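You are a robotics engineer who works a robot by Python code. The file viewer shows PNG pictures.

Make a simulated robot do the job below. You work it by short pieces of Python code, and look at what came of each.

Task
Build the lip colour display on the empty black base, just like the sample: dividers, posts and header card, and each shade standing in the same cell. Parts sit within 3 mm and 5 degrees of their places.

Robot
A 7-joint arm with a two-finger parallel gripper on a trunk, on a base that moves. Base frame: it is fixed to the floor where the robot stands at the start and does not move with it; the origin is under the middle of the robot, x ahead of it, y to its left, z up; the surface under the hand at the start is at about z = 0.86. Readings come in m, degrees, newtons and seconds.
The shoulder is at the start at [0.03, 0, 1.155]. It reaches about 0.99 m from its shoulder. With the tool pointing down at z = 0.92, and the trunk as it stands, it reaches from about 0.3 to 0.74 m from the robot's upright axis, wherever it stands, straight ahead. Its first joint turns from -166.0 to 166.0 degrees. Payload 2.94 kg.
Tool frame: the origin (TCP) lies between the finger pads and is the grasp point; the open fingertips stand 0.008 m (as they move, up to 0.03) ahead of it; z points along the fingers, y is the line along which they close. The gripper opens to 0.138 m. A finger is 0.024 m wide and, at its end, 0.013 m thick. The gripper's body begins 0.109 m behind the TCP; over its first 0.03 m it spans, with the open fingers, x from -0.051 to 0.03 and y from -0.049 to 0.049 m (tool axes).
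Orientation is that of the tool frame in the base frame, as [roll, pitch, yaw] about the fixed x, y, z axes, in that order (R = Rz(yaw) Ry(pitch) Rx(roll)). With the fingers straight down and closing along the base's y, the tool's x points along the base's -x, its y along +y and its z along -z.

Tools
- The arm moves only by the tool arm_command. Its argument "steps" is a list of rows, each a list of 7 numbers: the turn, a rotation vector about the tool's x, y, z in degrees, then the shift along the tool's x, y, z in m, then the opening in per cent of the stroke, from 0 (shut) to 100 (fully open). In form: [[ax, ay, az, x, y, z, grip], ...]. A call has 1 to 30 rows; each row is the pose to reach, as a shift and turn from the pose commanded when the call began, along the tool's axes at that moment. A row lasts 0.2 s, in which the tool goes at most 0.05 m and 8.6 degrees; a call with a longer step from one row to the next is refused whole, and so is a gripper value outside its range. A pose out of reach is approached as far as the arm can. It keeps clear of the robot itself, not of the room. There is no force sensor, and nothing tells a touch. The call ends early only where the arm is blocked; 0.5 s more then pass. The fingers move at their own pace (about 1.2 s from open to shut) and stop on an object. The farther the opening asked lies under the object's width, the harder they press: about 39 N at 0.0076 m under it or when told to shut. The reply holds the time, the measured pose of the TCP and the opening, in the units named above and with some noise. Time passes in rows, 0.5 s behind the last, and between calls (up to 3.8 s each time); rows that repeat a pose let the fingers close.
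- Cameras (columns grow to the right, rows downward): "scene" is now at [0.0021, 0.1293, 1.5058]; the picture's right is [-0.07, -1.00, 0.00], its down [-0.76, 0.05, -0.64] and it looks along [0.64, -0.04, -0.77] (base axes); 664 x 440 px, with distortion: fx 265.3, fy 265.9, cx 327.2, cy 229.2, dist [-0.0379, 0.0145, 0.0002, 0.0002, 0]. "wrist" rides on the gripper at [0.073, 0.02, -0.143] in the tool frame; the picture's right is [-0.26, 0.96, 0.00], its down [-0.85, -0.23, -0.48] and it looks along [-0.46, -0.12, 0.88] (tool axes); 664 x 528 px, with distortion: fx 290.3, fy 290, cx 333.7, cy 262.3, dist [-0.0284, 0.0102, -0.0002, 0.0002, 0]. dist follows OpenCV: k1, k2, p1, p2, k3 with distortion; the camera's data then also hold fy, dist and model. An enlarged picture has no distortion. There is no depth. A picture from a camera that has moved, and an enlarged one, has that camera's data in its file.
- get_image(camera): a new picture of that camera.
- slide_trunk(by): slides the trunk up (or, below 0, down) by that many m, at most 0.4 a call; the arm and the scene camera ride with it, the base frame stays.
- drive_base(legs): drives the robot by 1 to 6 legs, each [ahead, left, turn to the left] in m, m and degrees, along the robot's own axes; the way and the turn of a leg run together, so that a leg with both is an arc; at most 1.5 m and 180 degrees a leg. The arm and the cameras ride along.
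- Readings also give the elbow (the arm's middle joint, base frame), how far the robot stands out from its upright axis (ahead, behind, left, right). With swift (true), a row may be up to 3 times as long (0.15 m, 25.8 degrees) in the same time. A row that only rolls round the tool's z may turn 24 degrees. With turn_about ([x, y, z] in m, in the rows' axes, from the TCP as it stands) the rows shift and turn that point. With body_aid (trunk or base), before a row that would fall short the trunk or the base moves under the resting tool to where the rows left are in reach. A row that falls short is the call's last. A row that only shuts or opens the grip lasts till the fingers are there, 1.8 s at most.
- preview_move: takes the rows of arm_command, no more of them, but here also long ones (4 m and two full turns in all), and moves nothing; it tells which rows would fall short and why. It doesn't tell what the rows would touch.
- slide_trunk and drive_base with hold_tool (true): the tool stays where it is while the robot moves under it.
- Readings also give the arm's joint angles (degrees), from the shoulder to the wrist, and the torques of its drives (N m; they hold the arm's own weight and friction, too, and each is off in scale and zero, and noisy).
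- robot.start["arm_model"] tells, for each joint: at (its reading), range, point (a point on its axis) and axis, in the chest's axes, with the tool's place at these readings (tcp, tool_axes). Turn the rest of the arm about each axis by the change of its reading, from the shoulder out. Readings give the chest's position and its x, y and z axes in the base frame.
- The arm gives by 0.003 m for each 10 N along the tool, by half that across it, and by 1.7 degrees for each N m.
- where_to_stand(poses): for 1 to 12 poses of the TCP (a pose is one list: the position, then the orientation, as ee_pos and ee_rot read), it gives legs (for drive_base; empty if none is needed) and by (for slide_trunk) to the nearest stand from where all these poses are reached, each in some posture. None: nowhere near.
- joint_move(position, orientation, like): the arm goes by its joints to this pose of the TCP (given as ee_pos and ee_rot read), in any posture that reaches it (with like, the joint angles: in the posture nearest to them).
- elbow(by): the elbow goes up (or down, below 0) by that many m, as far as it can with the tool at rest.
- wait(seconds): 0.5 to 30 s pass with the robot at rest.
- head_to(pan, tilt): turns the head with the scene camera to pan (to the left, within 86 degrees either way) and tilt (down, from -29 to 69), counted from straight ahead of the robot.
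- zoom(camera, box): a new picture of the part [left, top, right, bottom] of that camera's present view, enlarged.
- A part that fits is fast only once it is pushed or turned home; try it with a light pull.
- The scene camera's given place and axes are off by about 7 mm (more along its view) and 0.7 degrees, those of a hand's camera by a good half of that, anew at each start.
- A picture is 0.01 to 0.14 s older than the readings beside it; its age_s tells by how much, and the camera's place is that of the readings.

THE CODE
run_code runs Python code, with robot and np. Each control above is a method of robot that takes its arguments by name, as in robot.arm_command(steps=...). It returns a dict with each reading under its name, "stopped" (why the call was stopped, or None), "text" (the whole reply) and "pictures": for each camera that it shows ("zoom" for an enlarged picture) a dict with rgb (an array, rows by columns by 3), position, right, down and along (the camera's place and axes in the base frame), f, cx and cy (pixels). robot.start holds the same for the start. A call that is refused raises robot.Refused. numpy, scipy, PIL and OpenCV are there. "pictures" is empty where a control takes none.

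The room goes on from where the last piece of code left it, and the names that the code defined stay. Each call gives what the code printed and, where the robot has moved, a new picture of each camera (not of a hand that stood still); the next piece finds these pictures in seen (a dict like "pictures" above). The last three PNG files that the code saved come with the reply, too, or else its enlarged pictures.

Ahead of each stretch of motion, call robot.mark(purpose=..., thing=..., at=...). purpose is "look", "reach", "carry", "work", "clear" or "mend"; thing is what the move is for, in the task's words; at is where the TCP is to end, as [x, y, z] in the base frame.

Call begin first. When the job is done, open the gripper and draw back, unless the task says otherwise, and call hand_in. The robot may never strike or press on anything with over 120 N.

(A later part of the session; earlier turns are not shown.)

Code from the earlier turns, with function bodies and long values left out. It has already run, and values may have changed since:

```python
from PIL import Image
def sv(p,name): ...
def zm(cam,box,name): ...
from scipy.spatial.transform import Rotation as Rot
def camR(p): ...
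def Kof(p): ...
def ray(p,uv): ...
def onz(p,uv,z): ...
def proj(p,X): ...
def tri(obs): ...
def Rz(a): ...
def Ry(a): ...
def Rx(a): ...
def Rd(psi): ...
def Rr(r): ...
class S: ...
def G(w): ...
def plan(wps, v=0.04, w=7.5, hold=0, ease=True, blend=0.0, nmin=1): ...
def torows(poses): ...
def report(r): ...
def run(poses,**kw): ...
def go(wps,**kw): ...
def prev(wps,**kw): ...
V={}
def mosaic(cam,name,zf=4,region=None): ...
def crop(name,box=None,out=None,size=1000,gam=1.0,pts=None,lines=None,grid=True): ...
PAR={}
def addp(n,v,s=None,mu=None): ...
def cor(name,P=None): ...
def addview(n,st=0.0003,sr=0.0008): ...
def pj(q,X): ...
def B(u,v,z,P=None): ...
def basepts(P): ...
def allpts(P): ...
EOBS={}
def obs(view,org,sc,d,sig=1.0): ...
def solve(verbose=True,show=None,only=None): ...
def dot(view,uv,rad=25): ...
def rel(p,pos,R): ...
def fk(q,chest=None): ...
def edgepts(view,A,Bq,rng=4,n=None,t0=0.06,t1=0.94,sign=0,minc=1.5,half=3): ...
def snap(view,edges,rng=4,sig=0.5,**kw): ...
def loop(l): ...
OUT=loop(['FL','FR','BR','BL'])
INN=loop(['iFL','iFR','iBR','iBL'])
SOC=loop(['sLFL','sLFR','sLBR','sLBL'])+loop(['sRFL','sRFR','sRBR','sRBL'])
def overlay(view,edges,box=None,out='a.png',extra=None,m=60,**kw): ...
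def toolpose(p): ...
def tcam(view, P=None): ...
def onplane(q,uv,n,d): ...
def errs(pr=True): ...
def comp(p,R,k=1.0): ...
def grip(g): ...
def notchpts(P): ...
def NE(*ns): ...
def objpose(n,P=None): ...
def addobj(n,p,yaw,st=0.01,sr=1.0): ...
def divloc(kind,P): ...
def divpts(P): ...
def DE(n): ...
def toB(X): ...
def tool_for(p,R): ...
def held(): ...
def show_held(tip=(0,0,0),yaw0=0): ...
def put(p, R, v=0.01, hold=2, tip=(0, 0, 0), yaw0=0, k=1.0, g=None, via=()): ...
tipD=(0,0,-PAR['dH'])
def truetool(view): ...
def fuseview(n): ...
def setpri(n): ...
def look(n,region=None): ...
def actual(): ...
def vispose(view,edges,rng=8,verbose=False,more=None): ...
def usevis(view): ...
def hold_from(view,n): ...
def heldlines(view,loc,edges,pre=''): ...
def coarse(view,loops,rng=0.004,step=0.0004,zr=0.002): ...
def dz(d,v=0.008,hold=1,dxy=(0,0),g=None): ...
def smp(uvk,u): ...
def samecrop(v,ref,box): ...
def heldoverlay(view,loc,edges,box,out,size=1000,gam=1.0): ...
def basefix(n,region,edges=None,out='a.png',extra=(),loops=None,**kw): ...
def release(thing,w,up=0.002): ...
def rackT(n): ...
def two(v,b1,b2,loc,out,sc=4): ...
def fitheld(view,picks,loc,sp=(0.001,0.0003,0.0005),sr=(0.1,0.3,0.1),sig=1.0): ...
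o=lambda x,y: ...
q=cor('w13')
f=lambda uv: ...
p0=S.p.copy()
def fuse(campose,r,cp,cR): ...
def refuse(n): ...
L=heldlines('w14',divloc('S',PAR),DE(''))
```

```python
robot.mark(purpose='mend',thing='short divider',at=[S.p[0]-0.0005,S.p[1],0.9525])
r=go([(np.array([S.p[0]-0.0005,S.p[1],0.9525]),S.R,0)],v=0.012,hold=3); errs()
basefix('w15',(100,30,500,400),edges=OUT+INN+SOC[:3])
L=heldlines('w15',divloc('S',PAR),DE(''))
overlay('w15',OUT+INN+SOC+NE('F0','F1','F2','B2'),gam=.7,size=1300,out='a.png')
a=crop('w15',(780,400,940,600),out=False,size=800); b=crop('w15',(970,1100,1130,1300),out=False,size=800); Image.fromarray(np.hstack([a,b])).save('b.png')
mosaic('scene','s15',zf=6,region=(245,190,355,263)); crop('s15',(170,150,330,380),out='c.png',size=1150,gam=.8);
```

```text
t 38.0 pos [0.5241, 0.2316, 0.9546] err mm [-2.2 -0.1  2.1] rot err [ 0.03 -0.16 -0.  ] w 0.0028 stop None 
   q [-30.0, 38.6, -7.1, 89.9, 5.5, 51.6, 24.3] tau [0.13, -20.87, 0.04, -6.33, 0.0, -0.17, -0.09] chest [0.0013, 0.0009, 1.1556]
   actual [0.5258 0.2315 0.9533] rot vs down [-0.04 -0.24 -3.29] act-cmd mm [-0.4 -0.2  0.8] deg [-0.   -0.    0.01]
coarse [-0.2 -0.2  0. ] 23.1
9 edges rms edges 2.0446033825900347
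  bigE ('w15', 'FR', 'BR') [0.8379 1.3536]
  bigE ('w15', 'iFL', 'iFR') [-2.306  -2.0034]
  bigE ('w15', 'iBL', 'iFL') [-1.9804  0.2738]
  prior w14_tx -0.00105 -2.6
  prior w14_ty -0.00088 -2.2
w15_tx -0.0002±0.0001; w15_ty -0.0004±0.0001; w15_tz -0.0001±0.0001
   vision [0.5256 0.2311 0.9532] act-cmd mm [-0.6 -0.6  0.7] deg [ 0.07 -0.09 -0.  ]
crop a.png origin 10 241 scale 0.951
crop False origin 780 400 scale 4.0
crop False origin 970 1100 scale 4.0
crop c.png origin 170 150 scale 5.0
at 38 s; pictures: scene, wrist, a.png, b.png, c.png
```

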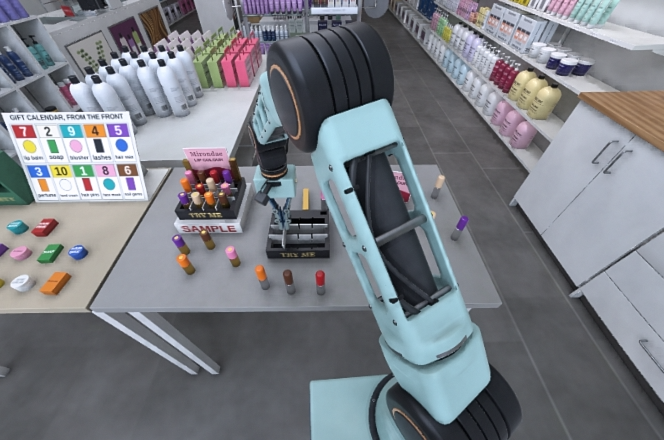

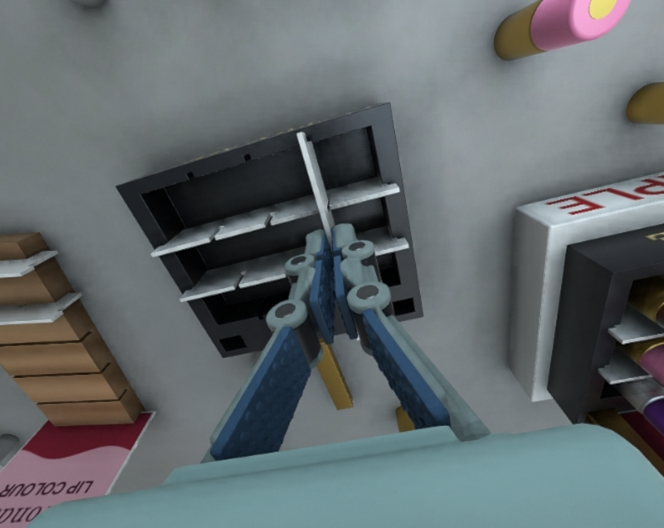

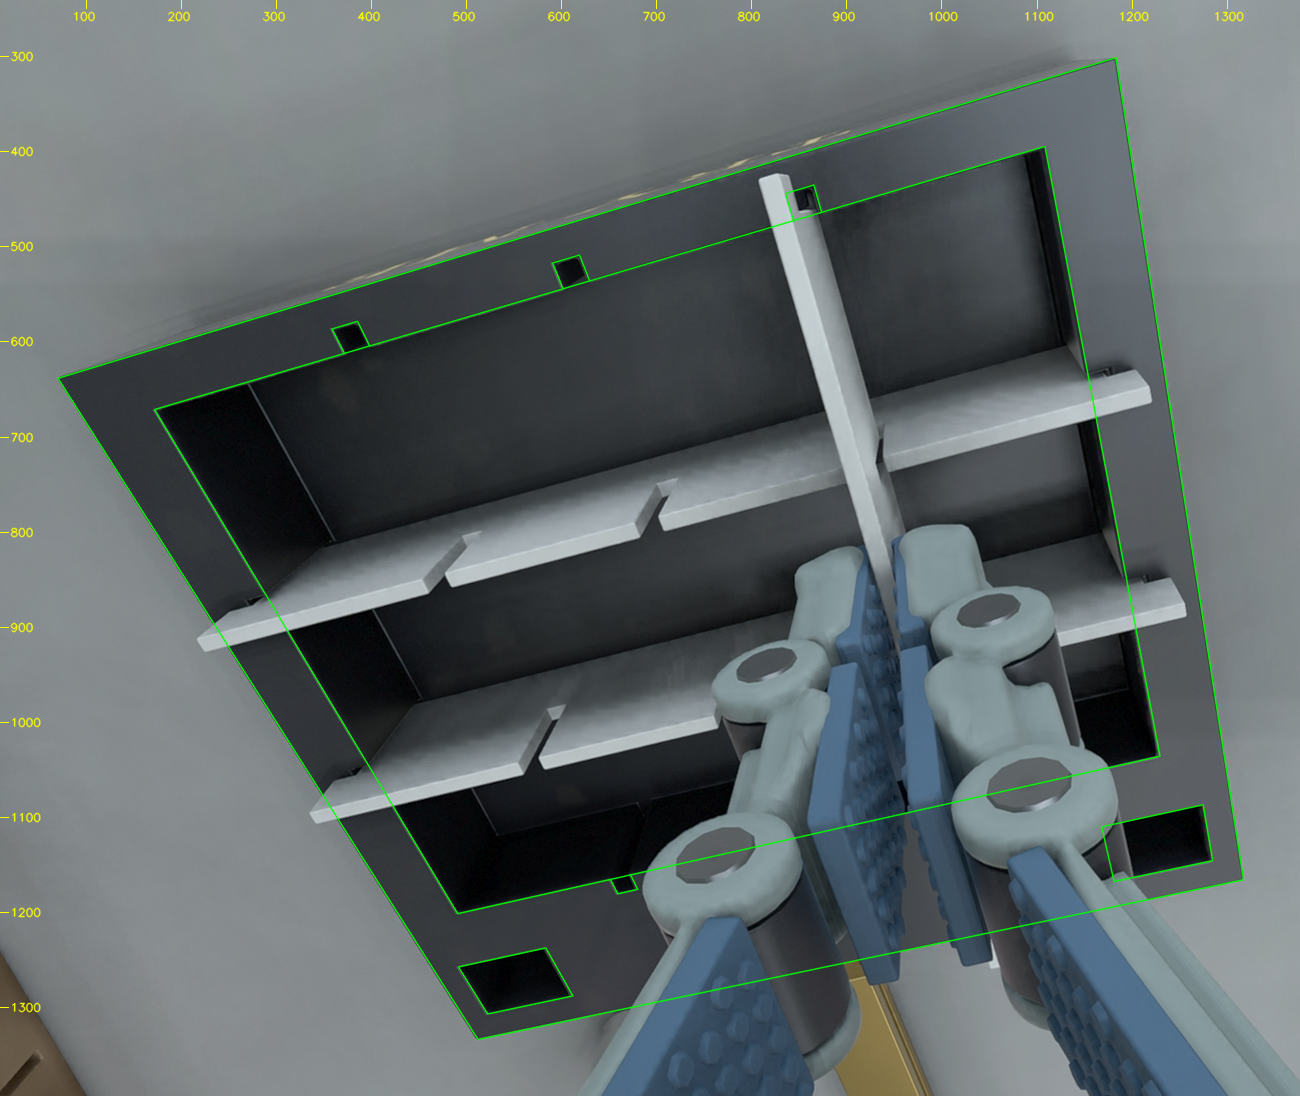

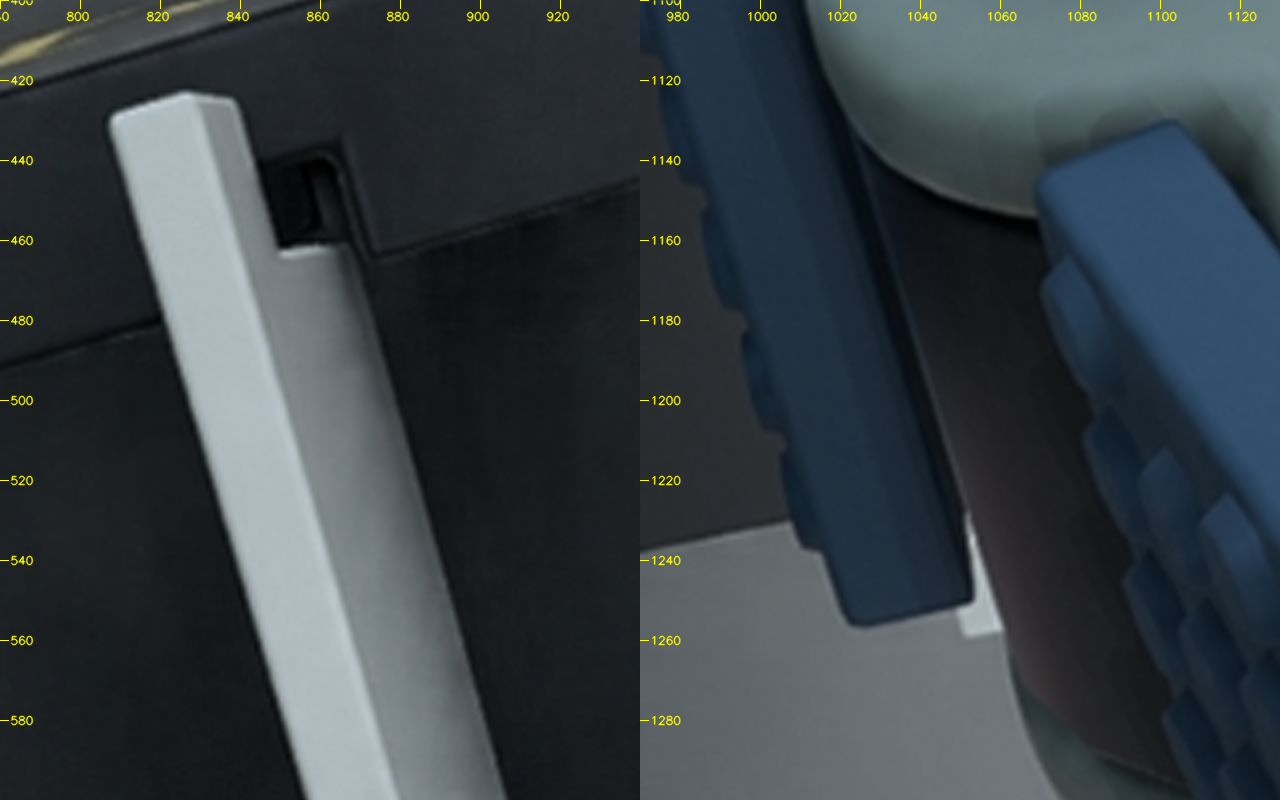

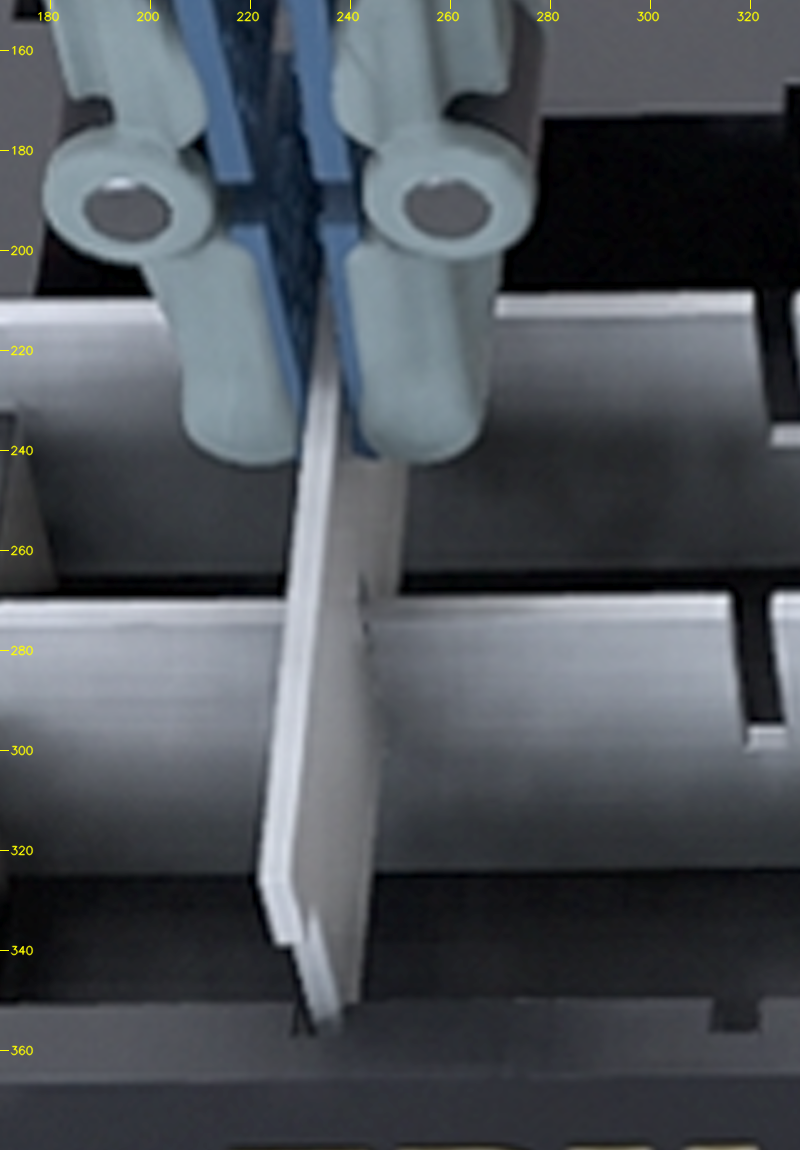

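```python
print(S.last['robot x, y, heading'],S.last['chest axes'])
for k in [k for k in EOBS if k[0]=='w14']: del EOBS[k]
for a in 'xyz': PAR['w14_t'+a]=0
snap('w15',NE('F1','F2','B2'),rng=3,t0=.25,t1=.75,half=2); snap('w13',NE('F1','F2'),rng=3,t0=.25,t1=.75,half=2)
solve(); RB=Rz(PAR['byaw']); RS=RB@Rz(-90)
HS=(S.hp.copy(),S.hR.copy())
fitheld('w15',dict(RBt=(807,429.5),RFt=(827,422.5),RFe=(839,425),RFi=(849.5,463),RFb=(866,461),LBt=(1050.5,1259)),divloc('S',PAR),sp=(0.005,0.0003,0.003),sr=(0.1,10,0.1))
usevis('w15'); show_held(tipD,-90)
def corners(view,loc,keys):
    tp,tR=truetool(view)
    for k in keys: print('  ',k,(toB(tp+tR@(S.hp+S.hR@np.array(loc[k])))*1000).round(1))
corners('w15',divloc('S',PAR),['RBb','RFb','LBb','LFb','RFso','RFsi','LFsi','LFso'])
keep=(S.hp,S.hR); S.hp,S.hR=HS; print('at the hover before'); corners('w13',divloc('S',PAR),['RBb','RFb','LBb','LFb']); S.hp,S.hR=keep
L=heldlines('w15',divloc('S',PAR),DE(''))
addview('s15',0.001,0.002); snap('s15',OUT[:1]+OUT[1:3]+[('bFL','bFR')]+SOC[4:]+INN[1:3],rng=5); solve(False,only=lambda n:n.startswith('s15_'))
overlay('s15',OUT+L,box=(170,150,330,380),size=1150,out='c.png');
```

```text
[0.0007, 0.0007, -0.1] [[1.0, 0.0, 0.0], [0.0, 1.0, 0.0], [0.0, 0.0, 1.0]]
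w15 snapped ['nF1Li-nF1L', 'nF1L-nF1R', 'nF1R-nF1Ri', 'nF2Li-nF2L', 'nF2L-nF2R', 'nF2R-nF2Ri', 'nB2Li-nB2L', 'nB2L-nB2R', 'nB2R-nB2Ri']
w13 snapped ['nF1Li-nF1L', 'nF1R-nF1Ri', 'nF2Li-nF2L', 'nF2L-nF2R', 'nF2R-nF2Ri']
rms pts 0.5237368413492778
rms edges 1.118076053267115
  big w1 fBR [-3.1958 -0.3176]
  bigE ('w1b', 'FR', 'BR') [-1.4798 -1.3872]
  bigE ('w4', 'FR', 'BR') [-1.701  -1.9426]
  bigE ('s4', 'sRBL', 'sRFL') [-0.531  -1.4151]
  bigE ('w5', 'FR', 'BR') [-1.7383 -1.9555]
  bigE ('w13', 'iFL', 'iFR') [0.1764 1.4265]
  bigE ('w13', 'sRBL', 'sRFL') [-1.9533 -2.0296]
  bigE ('w15', 'FL', 'FR') [1.7317 1.5509]
  bigE ('w15', 'nF1Li', 'nF1L') [-1.5385 -1.4648]
  bigE ('w15', 'nB2Li', 'nB2L') [1.3979 1.6008]
  bigE ('w13', 'nF1Li', 'nF1L') [-1.5537 -1.5054]
  bigE ('w13', 'nF2L', 'nF2R') [-1.3307 -1.3615]
  prior w6_tz 0.00081 2.0
wrist_tx -0.0008±0.0003; wrist_rx 0.0022±0.0005; wrist_ty -0.0022±0.0020; wrist_ry 0.0025±0.0007; wrist_tz 0.0017±0.0036; wrist_rz 0.0017±0.0010; wrist_f 0.0001±0.0005; scene_tx -0.0105±0.0012; scene_rx 0.0181±0.0012; scene_ty -0.0011±0.0028; scene_ry -0.0027±0.0013; scene_tz -0.0087±0.0032; scene_rz 0.0024±0.0009; scene_f 0.0000±0.0005; bx 0.5238±0.0002; by 0.1919±0.0002; byaw -3.2805±0.0599; bz 0.9030±0.0041; zt 0.8636±0.0041; bf 0.0679±0.0001; bb 0.0957±0.0001; bw 0.0917±0.0001; iu 0.0587±0.0001; iv 0.0788±0.0001; su 0.0809±0.0001; sv 0.0749±0.0001; shu 0.0077±0.0000; shv 0.0108±0.0000; nu 0.0200±0.0001; nv 0.0400±0.0000; nw 0.0023±0.0000; nd 0.0041±0.0000; zf 0.8743±0.0042; dLe 0.0867±0.0001; dLb 0.0817±0.0001; dSe 0.0667±0.0002; dSb 0.0616±0.0002; dt 0.0014±0.0000; dhe 0.0114±0.0004; dH 0.0397±0.0006; dsw 0.0022±0.0001; A.x 0.5030±0.0002; A.y 0.1930±0.0002; A.z 0.9545±0.0041; A.yaw -3.2302±0.0804; A.rx -0.1911±0.0976; A.ry -0.0552±0.2202
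held [ 1.11  0.01 13.41] changed [ 1.08 -0.45  0.17] [ 0.05 -5.34 -0.02] res [ 0.  -0.2  0.6  0.5 -1.1 -0.5 -0.5  0.3  1.6 -0.3  0.2  0. ]
   vision [0.5258 0.2315 0.9534] act-cmd mm [-0.4 -0.2  0.9] deg [ 0.01 -0.09  0.01]
   held tip in base frame mm [ 2.46 39.62 -2.44] rot [-0.04 -5.43  0.04]
   RBb [-58.9  38.2  -8.3]
   RFb [-58.9  40.9  -8.4]
   LBb [63.8 38.3  3.3]
   LFb [63.8 41.   3.3]
   RFso [-19.6  41.   -4.6]
   RFsi [-15.2  41.   -4.2]
   LFsi [20.2 41.  -0.8]
   LFso [24.5 41.  -0.4]
at the hover before
   RBb [-62.4  39.1  15.4]
   RFb [-62.4  41.8  15.4]
   LBb [60.9 39.2 15.1]
   LFb [60.9 41.9 15.1]
s15 snapped ['FL-FR', 'FR-BR', 'BR-BL', 'bFL-bFR', 'sRFL-sRFR', 'sRFR-sRBR', 'sRBR-sRBL', 'sRBL-sRFL', 'iFR-iBR', 'iBR-iBL']
crop c.png origin 170 150 scale 5.0
at 38 s; pictures: c.png
```

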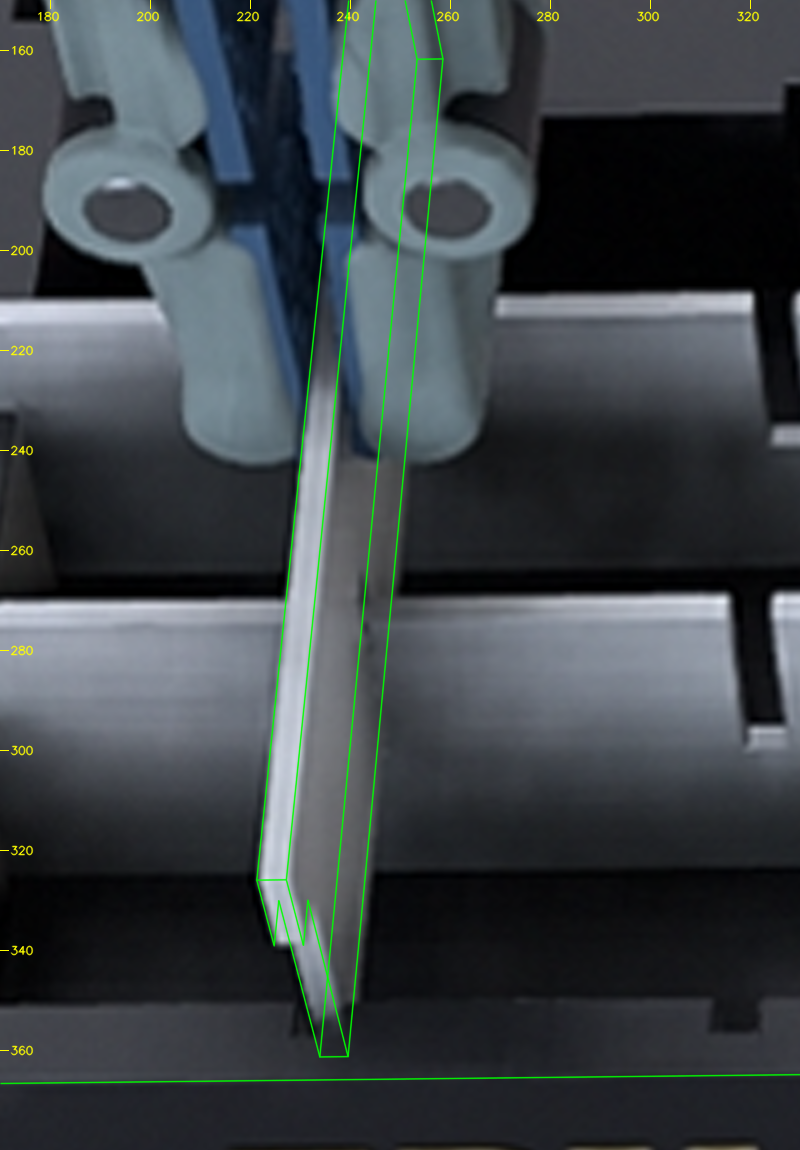

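```python
robot.mark(purpose='mend',thing='short divider',at=[0.524,0.2318,0.958])
S.ep=np.array([-0.0001,-0.0001,0.0004]); S.er=np.zeros(3)
put(B(0.0,0.0401,PAR['bz']+0.002),RS,tip=tipD,yaw0=-90,v=0.003,hold=3)
basefix('w16',(100,30,500,400),edges=OUT+INN[1:]+SOC[:3]+SOC[4:]); show_held(tipD,-90)
corners('w16',divloc('S',PAR),['RBb','RFb','LBb','LFb','RFso','RFsi','LFsi','LFso'])
L=heldlines('w16',divloc('S',PAR),DE(''))
overlay('w16',OUT+INN+SOC+NE('F0','F1','F2','B2')+L,gam=.7,size=1300,out='a.png')
c=pj(cor('w16'),B(-0.06,0.04,PAR['bz'])); crop('w16',(*(c-100),*(c+100)),gam=.6,size=800,out='b.png');
```

```text
t 39.5 pos [0.5283, 0.2322, 0.9584] err mm [-0.2  0.3  1. ] rot err [ 0.08 -0.1  -0.19] w 0.0028 stop None 
   q [-27.6, 41.8, -5.8, 83.3, 7.1, 59.8, 22.6] tau [0.11, -21.82, 0.22, -6.54, 0.1, 0.05, -0.07] chest [0.0013, 0.0009, 1.1556]
   actual [0.5286 0.2319 0.9577] rot vs down [ 0.03  5.07 -3.4 ] act-cmd mm [0.1 0.  0.3] deg [ 0.02 -0.03 -0.09]
   held tip in base frame mm [ 0.2  40.24  1.87] rot [ 0.02 -0.03 -0.09]
coarse [0.2 0.2 0. ] 22.3
13 edges rms edges 1.5192756539906347
  bigE ('w16', 'sLFR', 'sLBR') [1.5258 0.7403]
  bigE ('w16', 'sRBL', 'sRFL') [-1.8611 -1.8542]
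  prior w6_tz 0.00081 2.0
  prior w16_rz 0.0024 2.0
w16_tx 0.0001±0.0001; w16_ty -0.0000±0.0001; w16_tz 0.0000±0.0001
   vision [0.5287 0.2319 0.9577] act-cmd mm [ 0.2 -0.   0.3] deg [ 0.02 -0.01  0.05]
   held tip in base frame mm [ 0.29 40.22  1.88] rot [ 0.02 -0.01  0.05]
   RBb [-61.3  38.8   1.8]
   RFb [-61.4  41.5   1.8]
   LBb [61.9 38.9  1.8]
   LFb [61.9 41.6  1.8]
   RFso [-21.9  41.6   1.8]
   RFsi [-17.5  41.6   1.8]
   LFsi [18.1 41.6  1.8]
   LFso [22.5 41.6  1.8]
crop a.png origin 58 263 scale 0.9826
crop b.png origin 762 372 scale 4.0
at 40 s; pictures: scene, wrist, a.png, b.png
```

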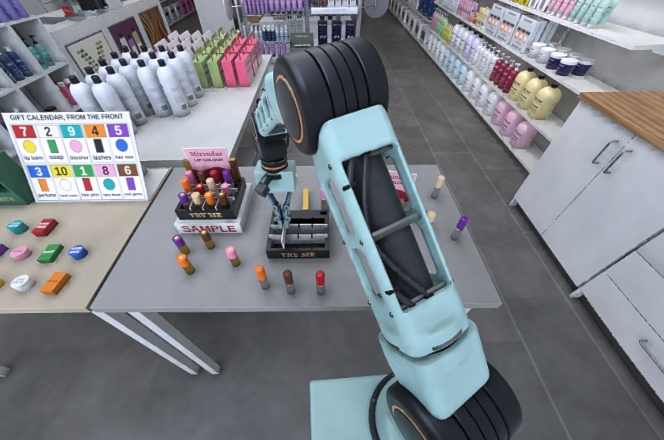

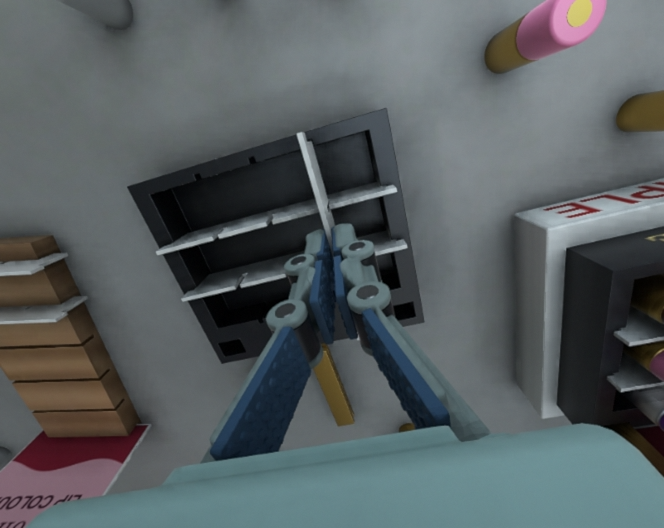

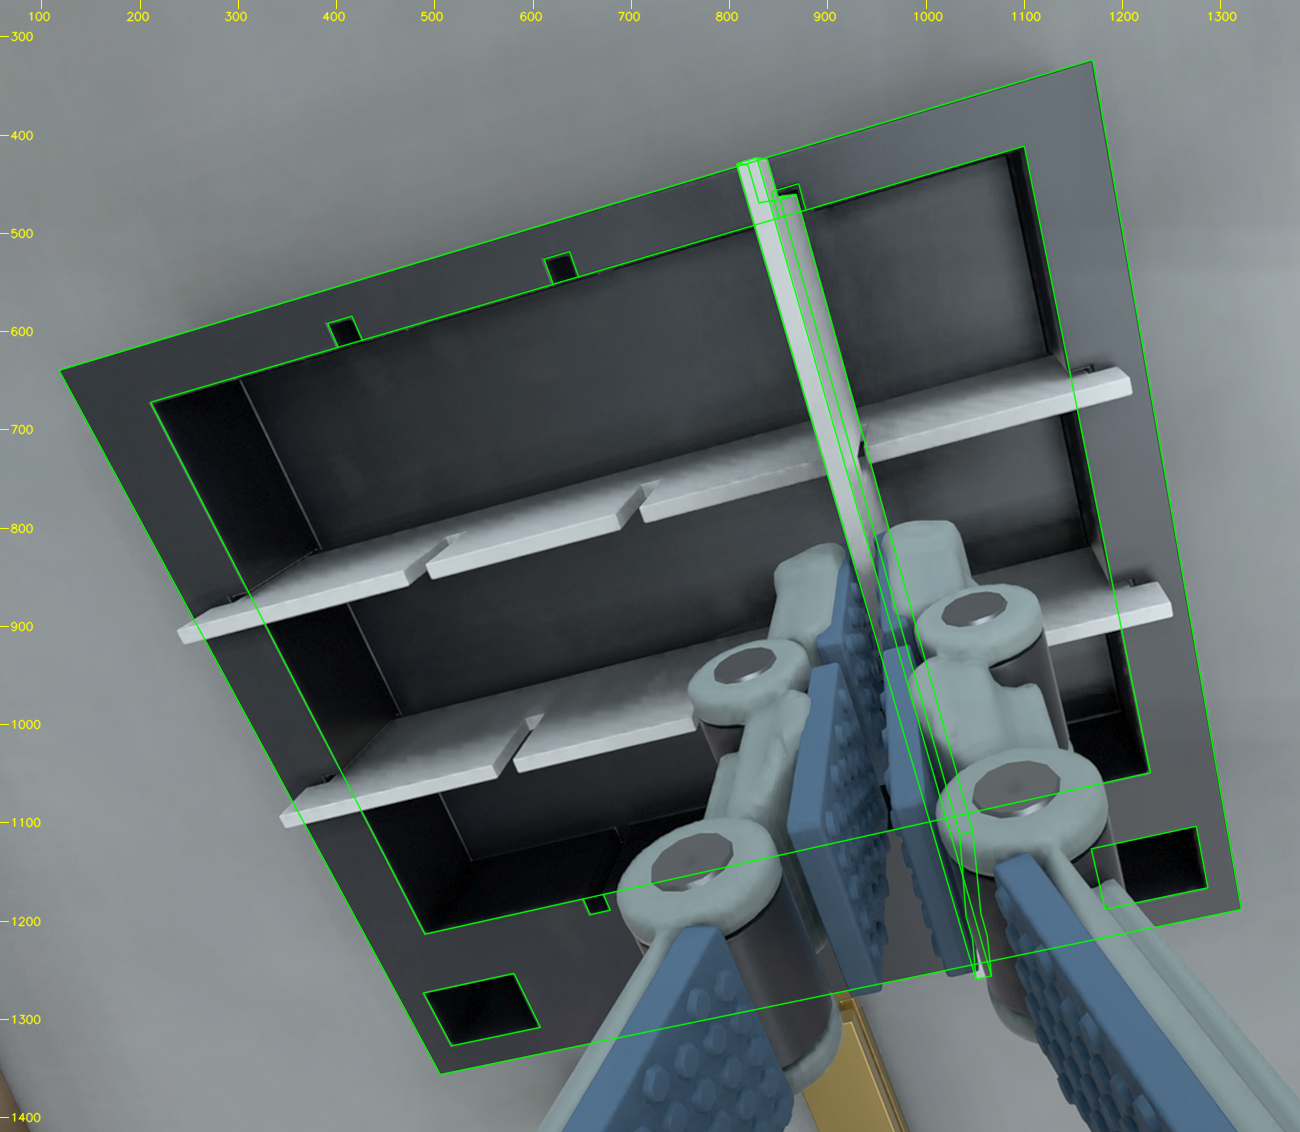

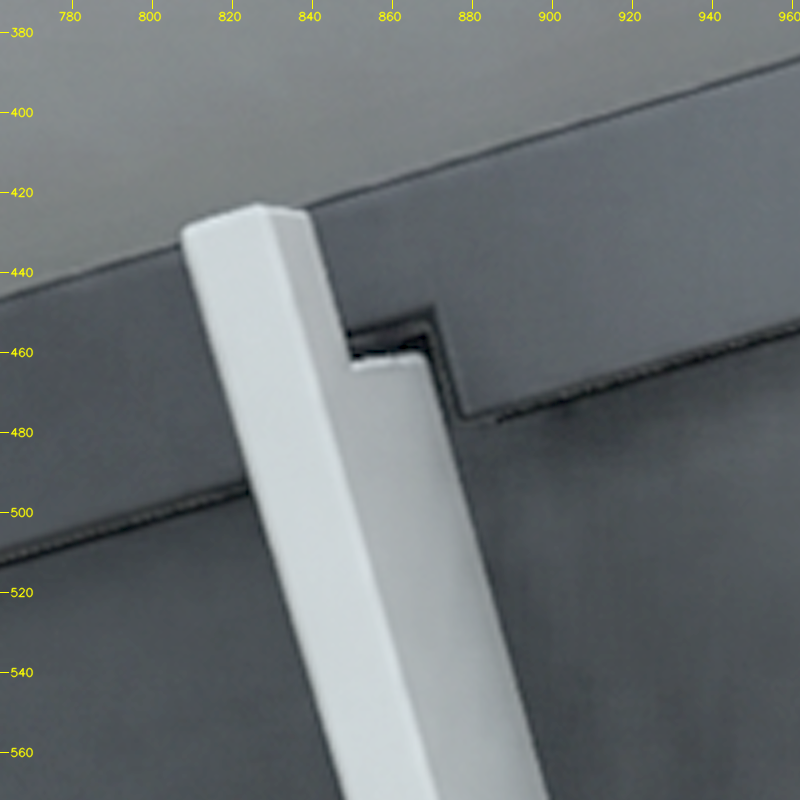

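```python
p0=S.p.copy()
r=go([(p0+[-0.0007,0,-0.0007],S.R,0,0.001),(p0+[-0.0007,0,-0.006],S.R,0,0.002)],hold=2,ease=False); errs()
basefix('w17',(100,30,500,400),edges=OUT+INN[1:]+SOC[:3]+SOC[4:]); show_held(tipD,-90)
L=heldlines('w17',divloc('S',PAR),DE(''))
c=pj(cor('w17'),B(-0.06,0.04,PAR['bz'])); a=overlay('w17',L,box=(*(c-100),*(c+100)),gam=.6,size=700,out=False); b=overlay('w17',L,box=(950,1100,1150,1300),size=700,out=False); Image.fromarray(np.hstack([a,b])).save('b.png')
```

```text
t 40.8 pos [0.5272, 0.2323, 0.9526] err mm [-0.6  0.4  1.2] rot err [ 0.08 -0.2  -0.19] w 0.0028 stop None 
   q [-27.7, 42.1, -5.8, 83.7, 7.2, 59.0, 22.5] tau [0.22, -21.81, 0.12, -6.32, 0.09, 0.02, -0.06] chest [0.0013, 0.0009, 1.1556]
   actual [0.5278 0.2322 0.9519] rot vs down [ 0.04  5.04 -3.37] act-cmd mm [-0.   0.2  0.5] deg [ 0.03 -0.05 -0.06]
coarse [ 0.2 -0.2  0. ] 23.4
13 edges rms edges 1.5924650410410548
  bigE ('w17', 'iBL', 'iFL') [-1.7298  0.4069]
  bigE ('w17', 'sRBL', 'sRFL') [-2.0198 -1.961 ]
  prior w6_tz 0.00081 2.0
  prior w16_rz 0.0024 2.0
w17_tx 0.0001±0.0001; w17_ty -0.0002±0.0001; w17_tz 0.0001±0.0001
   vision [0.5279 0.2319 0.9521] act-cmd mm [0.1 0.  0.6] deg [ 0.03 -0.03  0.04]
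   held tip in base frame mm [-0.52 40.22 -3.77] rot [ 0.03 -0.03  0.04]
crop False origin 760 378 scale 3.5
crop False origin 950 1100 scale 3.5
at 41 s; pictures: scene, wrist, b.png
```

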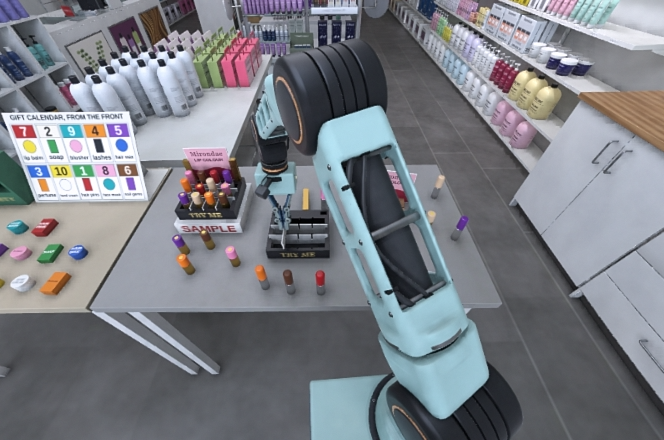

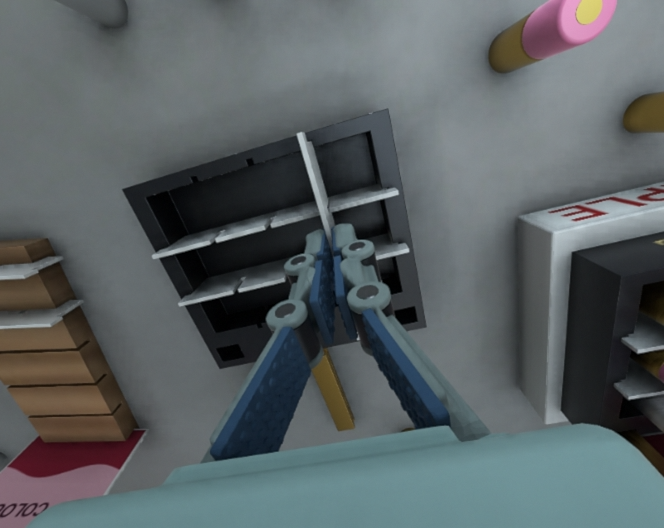

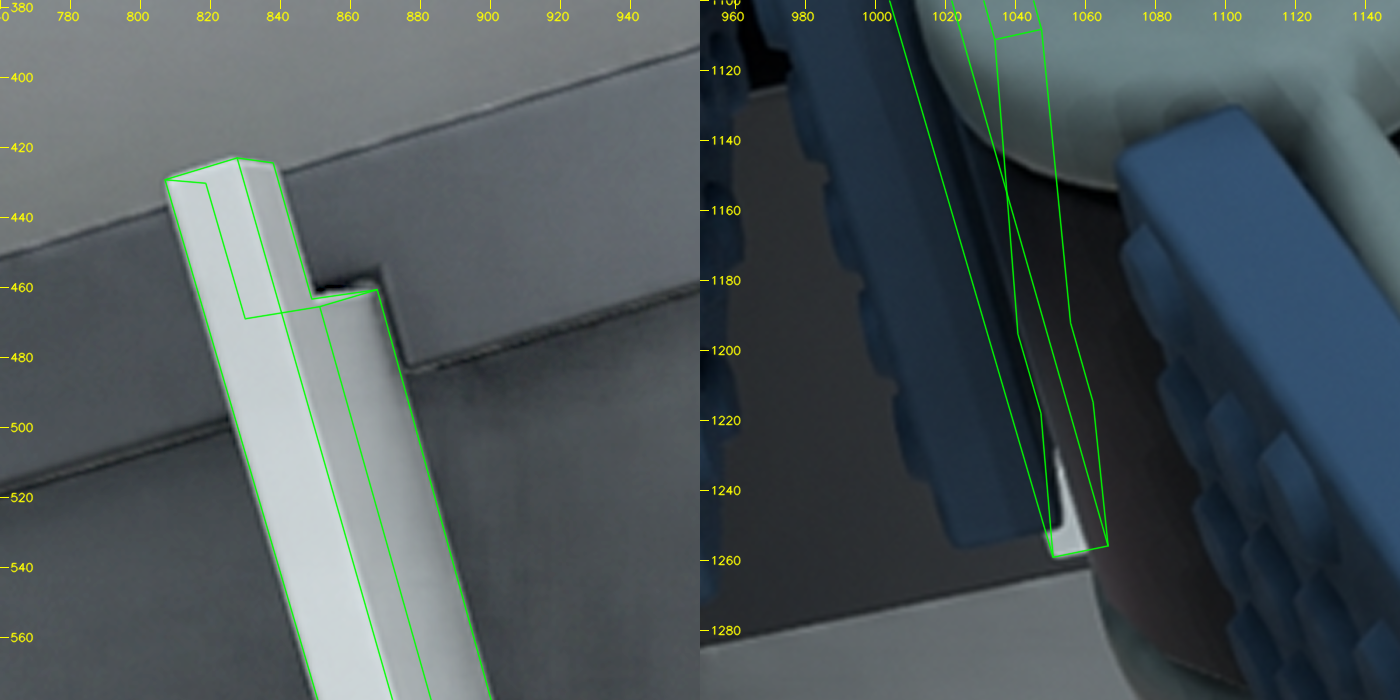

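```python
def longs(view,pr=True):
    q=cor(view); z=PAR['bz']+0.0124; out=[]
    for u in (-0.0195,0.0203):
        row=[]
        for v0,v1 in ((-0.084,-0.045),(-0.035,-0.005),(0.005,0.035),(0.045,0.084)):
            e=edgepts(view,pj(q,B(u+0.0014,v0,z)),pj(q,B(u+0.0014,v1,z)),rng=9,minc=6,sign=0)
            row.append(np.nan if e is None else np.mean([toB(onz(q,x,z))[0] for x in e])*1000-1.4)
        out.append(row)
    print(np.round(out,1)); return np.array(out)
longs('w17'); longs('w13');
```

```text
[[-19.5 -19.5 -19.6 -19.6]
 [ 20.3  20.3   nan  20.3]]
[[-19.6 -19.6 -19.6 -19.6]
 [ 20.3  20.3   nan  20.3]]
at 41 s; pictures: none, as the robot has not moved
```

```python
def load():
    c=toolpose(robot.get_image(camera='wrist')['pictures']['wrist'])[0]; e=((c+S.last['ee_pos'])/2-S.p)*1000
    print('   reports - cmd mm',e.round(1)); return e[2]
robot.mark(purpose='carry',thing='short divider',at=[*S.p[:2],0.928])
p0=S.p.copy(); t0=S.last['joint torques'][1]
r=go([(p0+[0.0006,0,-0.002],S.R,0,0.002),(p0+[0.0006,0,-0.009],S.R,0,0.003)],hold=1,ease=False); e=load()
if e<2.0 and r['joint torques'][1]-t0<2.5:
    r=go([(p0+[0.0005,0,-0.0252],S.R,0,0.006)],hold=2); load()
basefix('w18',(80,30,500,400),edges=OUT+INN[1:]+SOC[:3]+SOC[4:]); show_held(tipD,-90)
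L=heldlines('w18',divloc('S',PAR),DE(''))
overlay('w18',OUT+INN+SOC+L,gam=.7,size=1200,out='a.png')
mosaic('scene','s18',zf=6,region=(245,190,355,263)); crop('s18',out='c.png',size=1100,gam=.8);
```

```text
t 41.9 pos [0.5289, 0.2317, 0.9423] err mm [ 0.5 -0.2 -0.1] rot err [ 0.08 -0.1  -0.19] w 0.0028 stop None 
   q [-27.6, 43.0, -5.7, 83.8, 7.3, 58.1, 22.4] tau [0.26, -21.81, 0.3, -6.65, 0.09, -0.06, -0.09] chest [0.0012, 0.0009, 1.1556]
   reports - cmd mm [ 0.2  0.5 -0.3]
t 43.4 pos [0.5285, 0.2311, 0.929] err mm [ 0.2 -0.8  2.8] rot err [ 0.18 -0.21 -0.2 ] w 0.0028 stop None 
   q [-27.4, 44.3, -5.5, 84.1, 7.4, 56.5, 22.3] tau [0.31, -19.38, 0.39, -5.7, 0.1, 0.01, -0.06] chest [0.001, 0.0008, 1.1557]
   reports - cmd mm [ 0.5 -0.3  2.4]
coarse [0.2 0.2 0. ] 20.2
13 edges rms edges 1.6091432070871838
  bigE ('w18', 'sRBL', 'sRFL') [-2.2827 -2.3114]
  prior w6_tz 0.00081 2.0
  prior w16_rz 0.0024 2.0
w18_tx -0.0000±0.0001; w18_ty 0.0003±0.0000; w18_tz -0.0000±0.0001
   vision [0.5288 0.2319 0.9286] act-cmd mm [ 0.5 -0.   2.4] deg [ 0.09 -0.03  0.02]
   held tip in base frame mm [  0.46  40.26 -27.21] rot [ 0.09 -0.03  0.02]
crop a.png origin 4 240 scale 0.8
crop c.png origin 0 0 scale 1.6517
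at 43 s; pictures: scene, wrist, a.png, c.png
```

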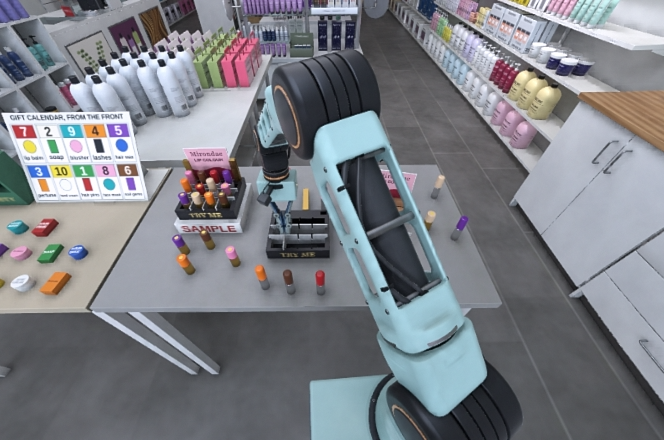

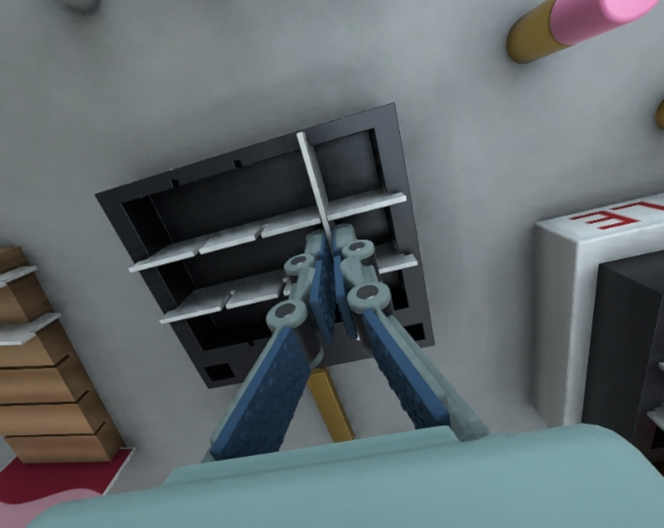

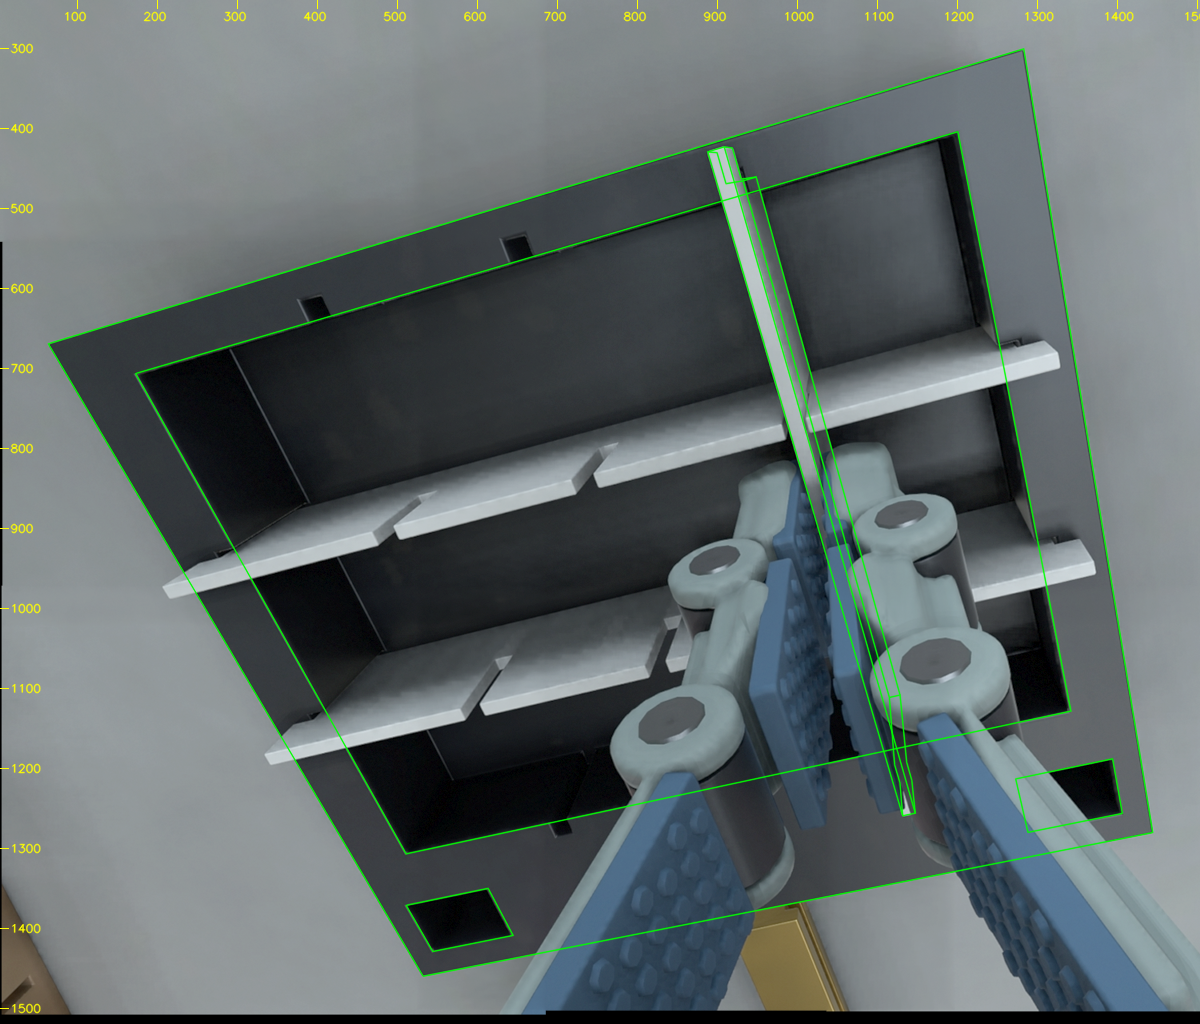

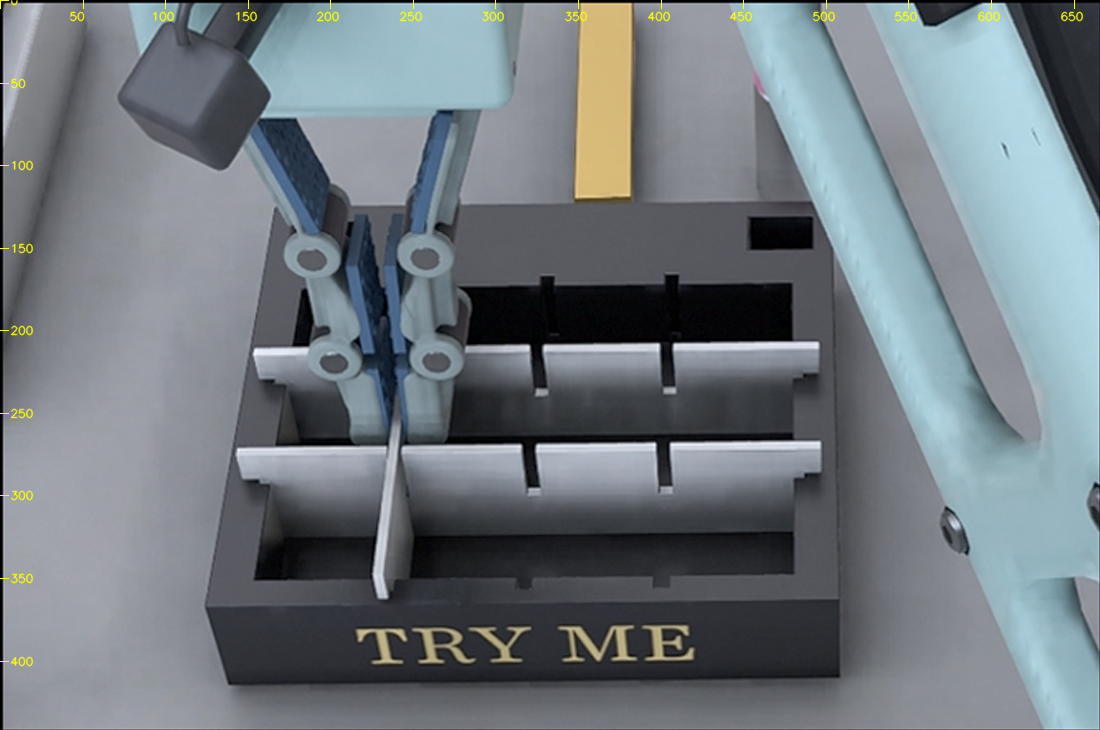

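```python
for v in ('w16','w17','w18'):
    for k in [k for k in EOBS if k[0]==v and k[1]=='sRBL']: del EOBS[k]
solve(show=lambda n:n[:3] in('wri','bx','by','bya','bz','zt')); RB=Rz(PAR['byaw']); RS=RB@Rz(-90)
release('short divider',0.016)
T,ps=rackT('d1'); print(T,ps); g=G(0.016)
robot.mark(purpose='reach',thing='second short divider',at=T.tolist())
r=go([(S.p+[0,0,0.03],S.R,g,0.025),(S.p+[0,-0.02,0.05],Rd(3),g),(T+[0,0.02,0.055],Rd(72),g),(T+[0,0,0.035],Rd(ps),g,0.025),(T,Rd(ps),g,0.015)],hold=2); errs()
look('w19',region=(230,70,400,370))
S.hp,S.hR=HS[0].copy(),HS[1].copy(); S.hp[1]=0
two('w19',(240,230,400,430),(440,900,600,1100),divloc('S',PAR),'a.png')
```

```text
rms pts 0.5220484262973974
rms edges 1.1118975073097042
  big w1 fBR [-3.1049 -0.3122]
  bigE ('w1b', 'FR', 'BR') [-1.6376 -1.542 ]
  bigE ('w4', 'FR', 'BR') [-1.9706 -2.2181]
  bigE ('s4', 'sRBL', 'sRFL') [-0.5432 -1.437 ]
  bigE ('w5', 'FR', 'BR') [-2.0783 -2.2766]
  bigE ('w13', 'iFL', 'iFR') [0.1927 1.4383]
  bigE ('w13', 'sRBL', 'sRFL') [-2.0363 -2.1153]
  bigE ('w15', 'FL', 'FR') [1.8135 1.5847]
  bigE ('w15', 'iBL', 'iFL') [-0.8789  1.3814]
  bigE ('w15', 'nF1Li', 'nF1L') [-1.5371 -1.4639]
  bigE ('w15', 'nB2Li', 'nB2L') [1.3983 1.6008]
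  bigE ('w13', 'nF1Li', 'nF1L') [-1.5736 -1.5256]
  bigE ('w13', 'nF2L', 'nF2R') [-1.4312 -1.4621]
  bigE ('s15', 'sRBL', 'sRFL') [-0.6264 -1.564 ]
  bigE ('w16', 'sLFR', 'sLBR') [1.624  0.8506]
  bigE ('w17', 'iBL', 'iFL') [-1.7211  0.5551]
  prior w6_tz 0.0008 2.0
wrist_tx -0.0008±0.0003; wrist_rx 0.0022±0.0005; wrist_ty -0.0021±0.0013; wrist_ry 0.0024±0.0006; wrist_tz 0.0016±0.0025; wrist_rz 0.0015±0.0010; wrist_f 0.0000±0.0004; bx 0.5238±0.0002; by 0.1919±0.0002; byaw -3.2944±0.0592; bz 0.9031±0.0028; zt 0.8637±0.0028
t 44.4 pos [0.5283, 0.231, 0.9292] err mm [ 0.  -0.9  1. ] rot err [ 0.18 -0.21 -0.2 ] w 0.0159 stop None 
   q [-27.4, 44.2, -5.5, 84.2, 7.4, 56.5, 22.3] tau [0.2, -21.94, 0.23, -6.41, 0.07, 0.04, -0.07] chest [0.0013, 0.0009, 1.1556]
[ 0.51   -0.0821  0.921 ] 75.25312568536896
t 48.3 pos [0.5099, -0.082, 0.9213] err mm [-0.1  0.1  0.3] rot err [ 0.1  -0.03  0.05] w 0.0159 stop None 
   q [13.9, 34.2, 5.2, 104.6, -4.4, 41.5, -81.5] tau [0.31, -19.1, 1.3, -5.36, 0.0, -0.22, -0.05] chest [-0.0002, -0.0, 1.1543]
   actual [ 0.5101 -0.0816  0.9213] rot vs down [-0.03 -0.05 75.27] act-cmd mm [0.1 0.5 0.3] deg [ 0.04 -0.04  0.02]
crop False origin 240 230 scale 4.0
crop False origin 440 900 scale 4.0
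at 48 s; pictures: scene, wrist, a.png
```

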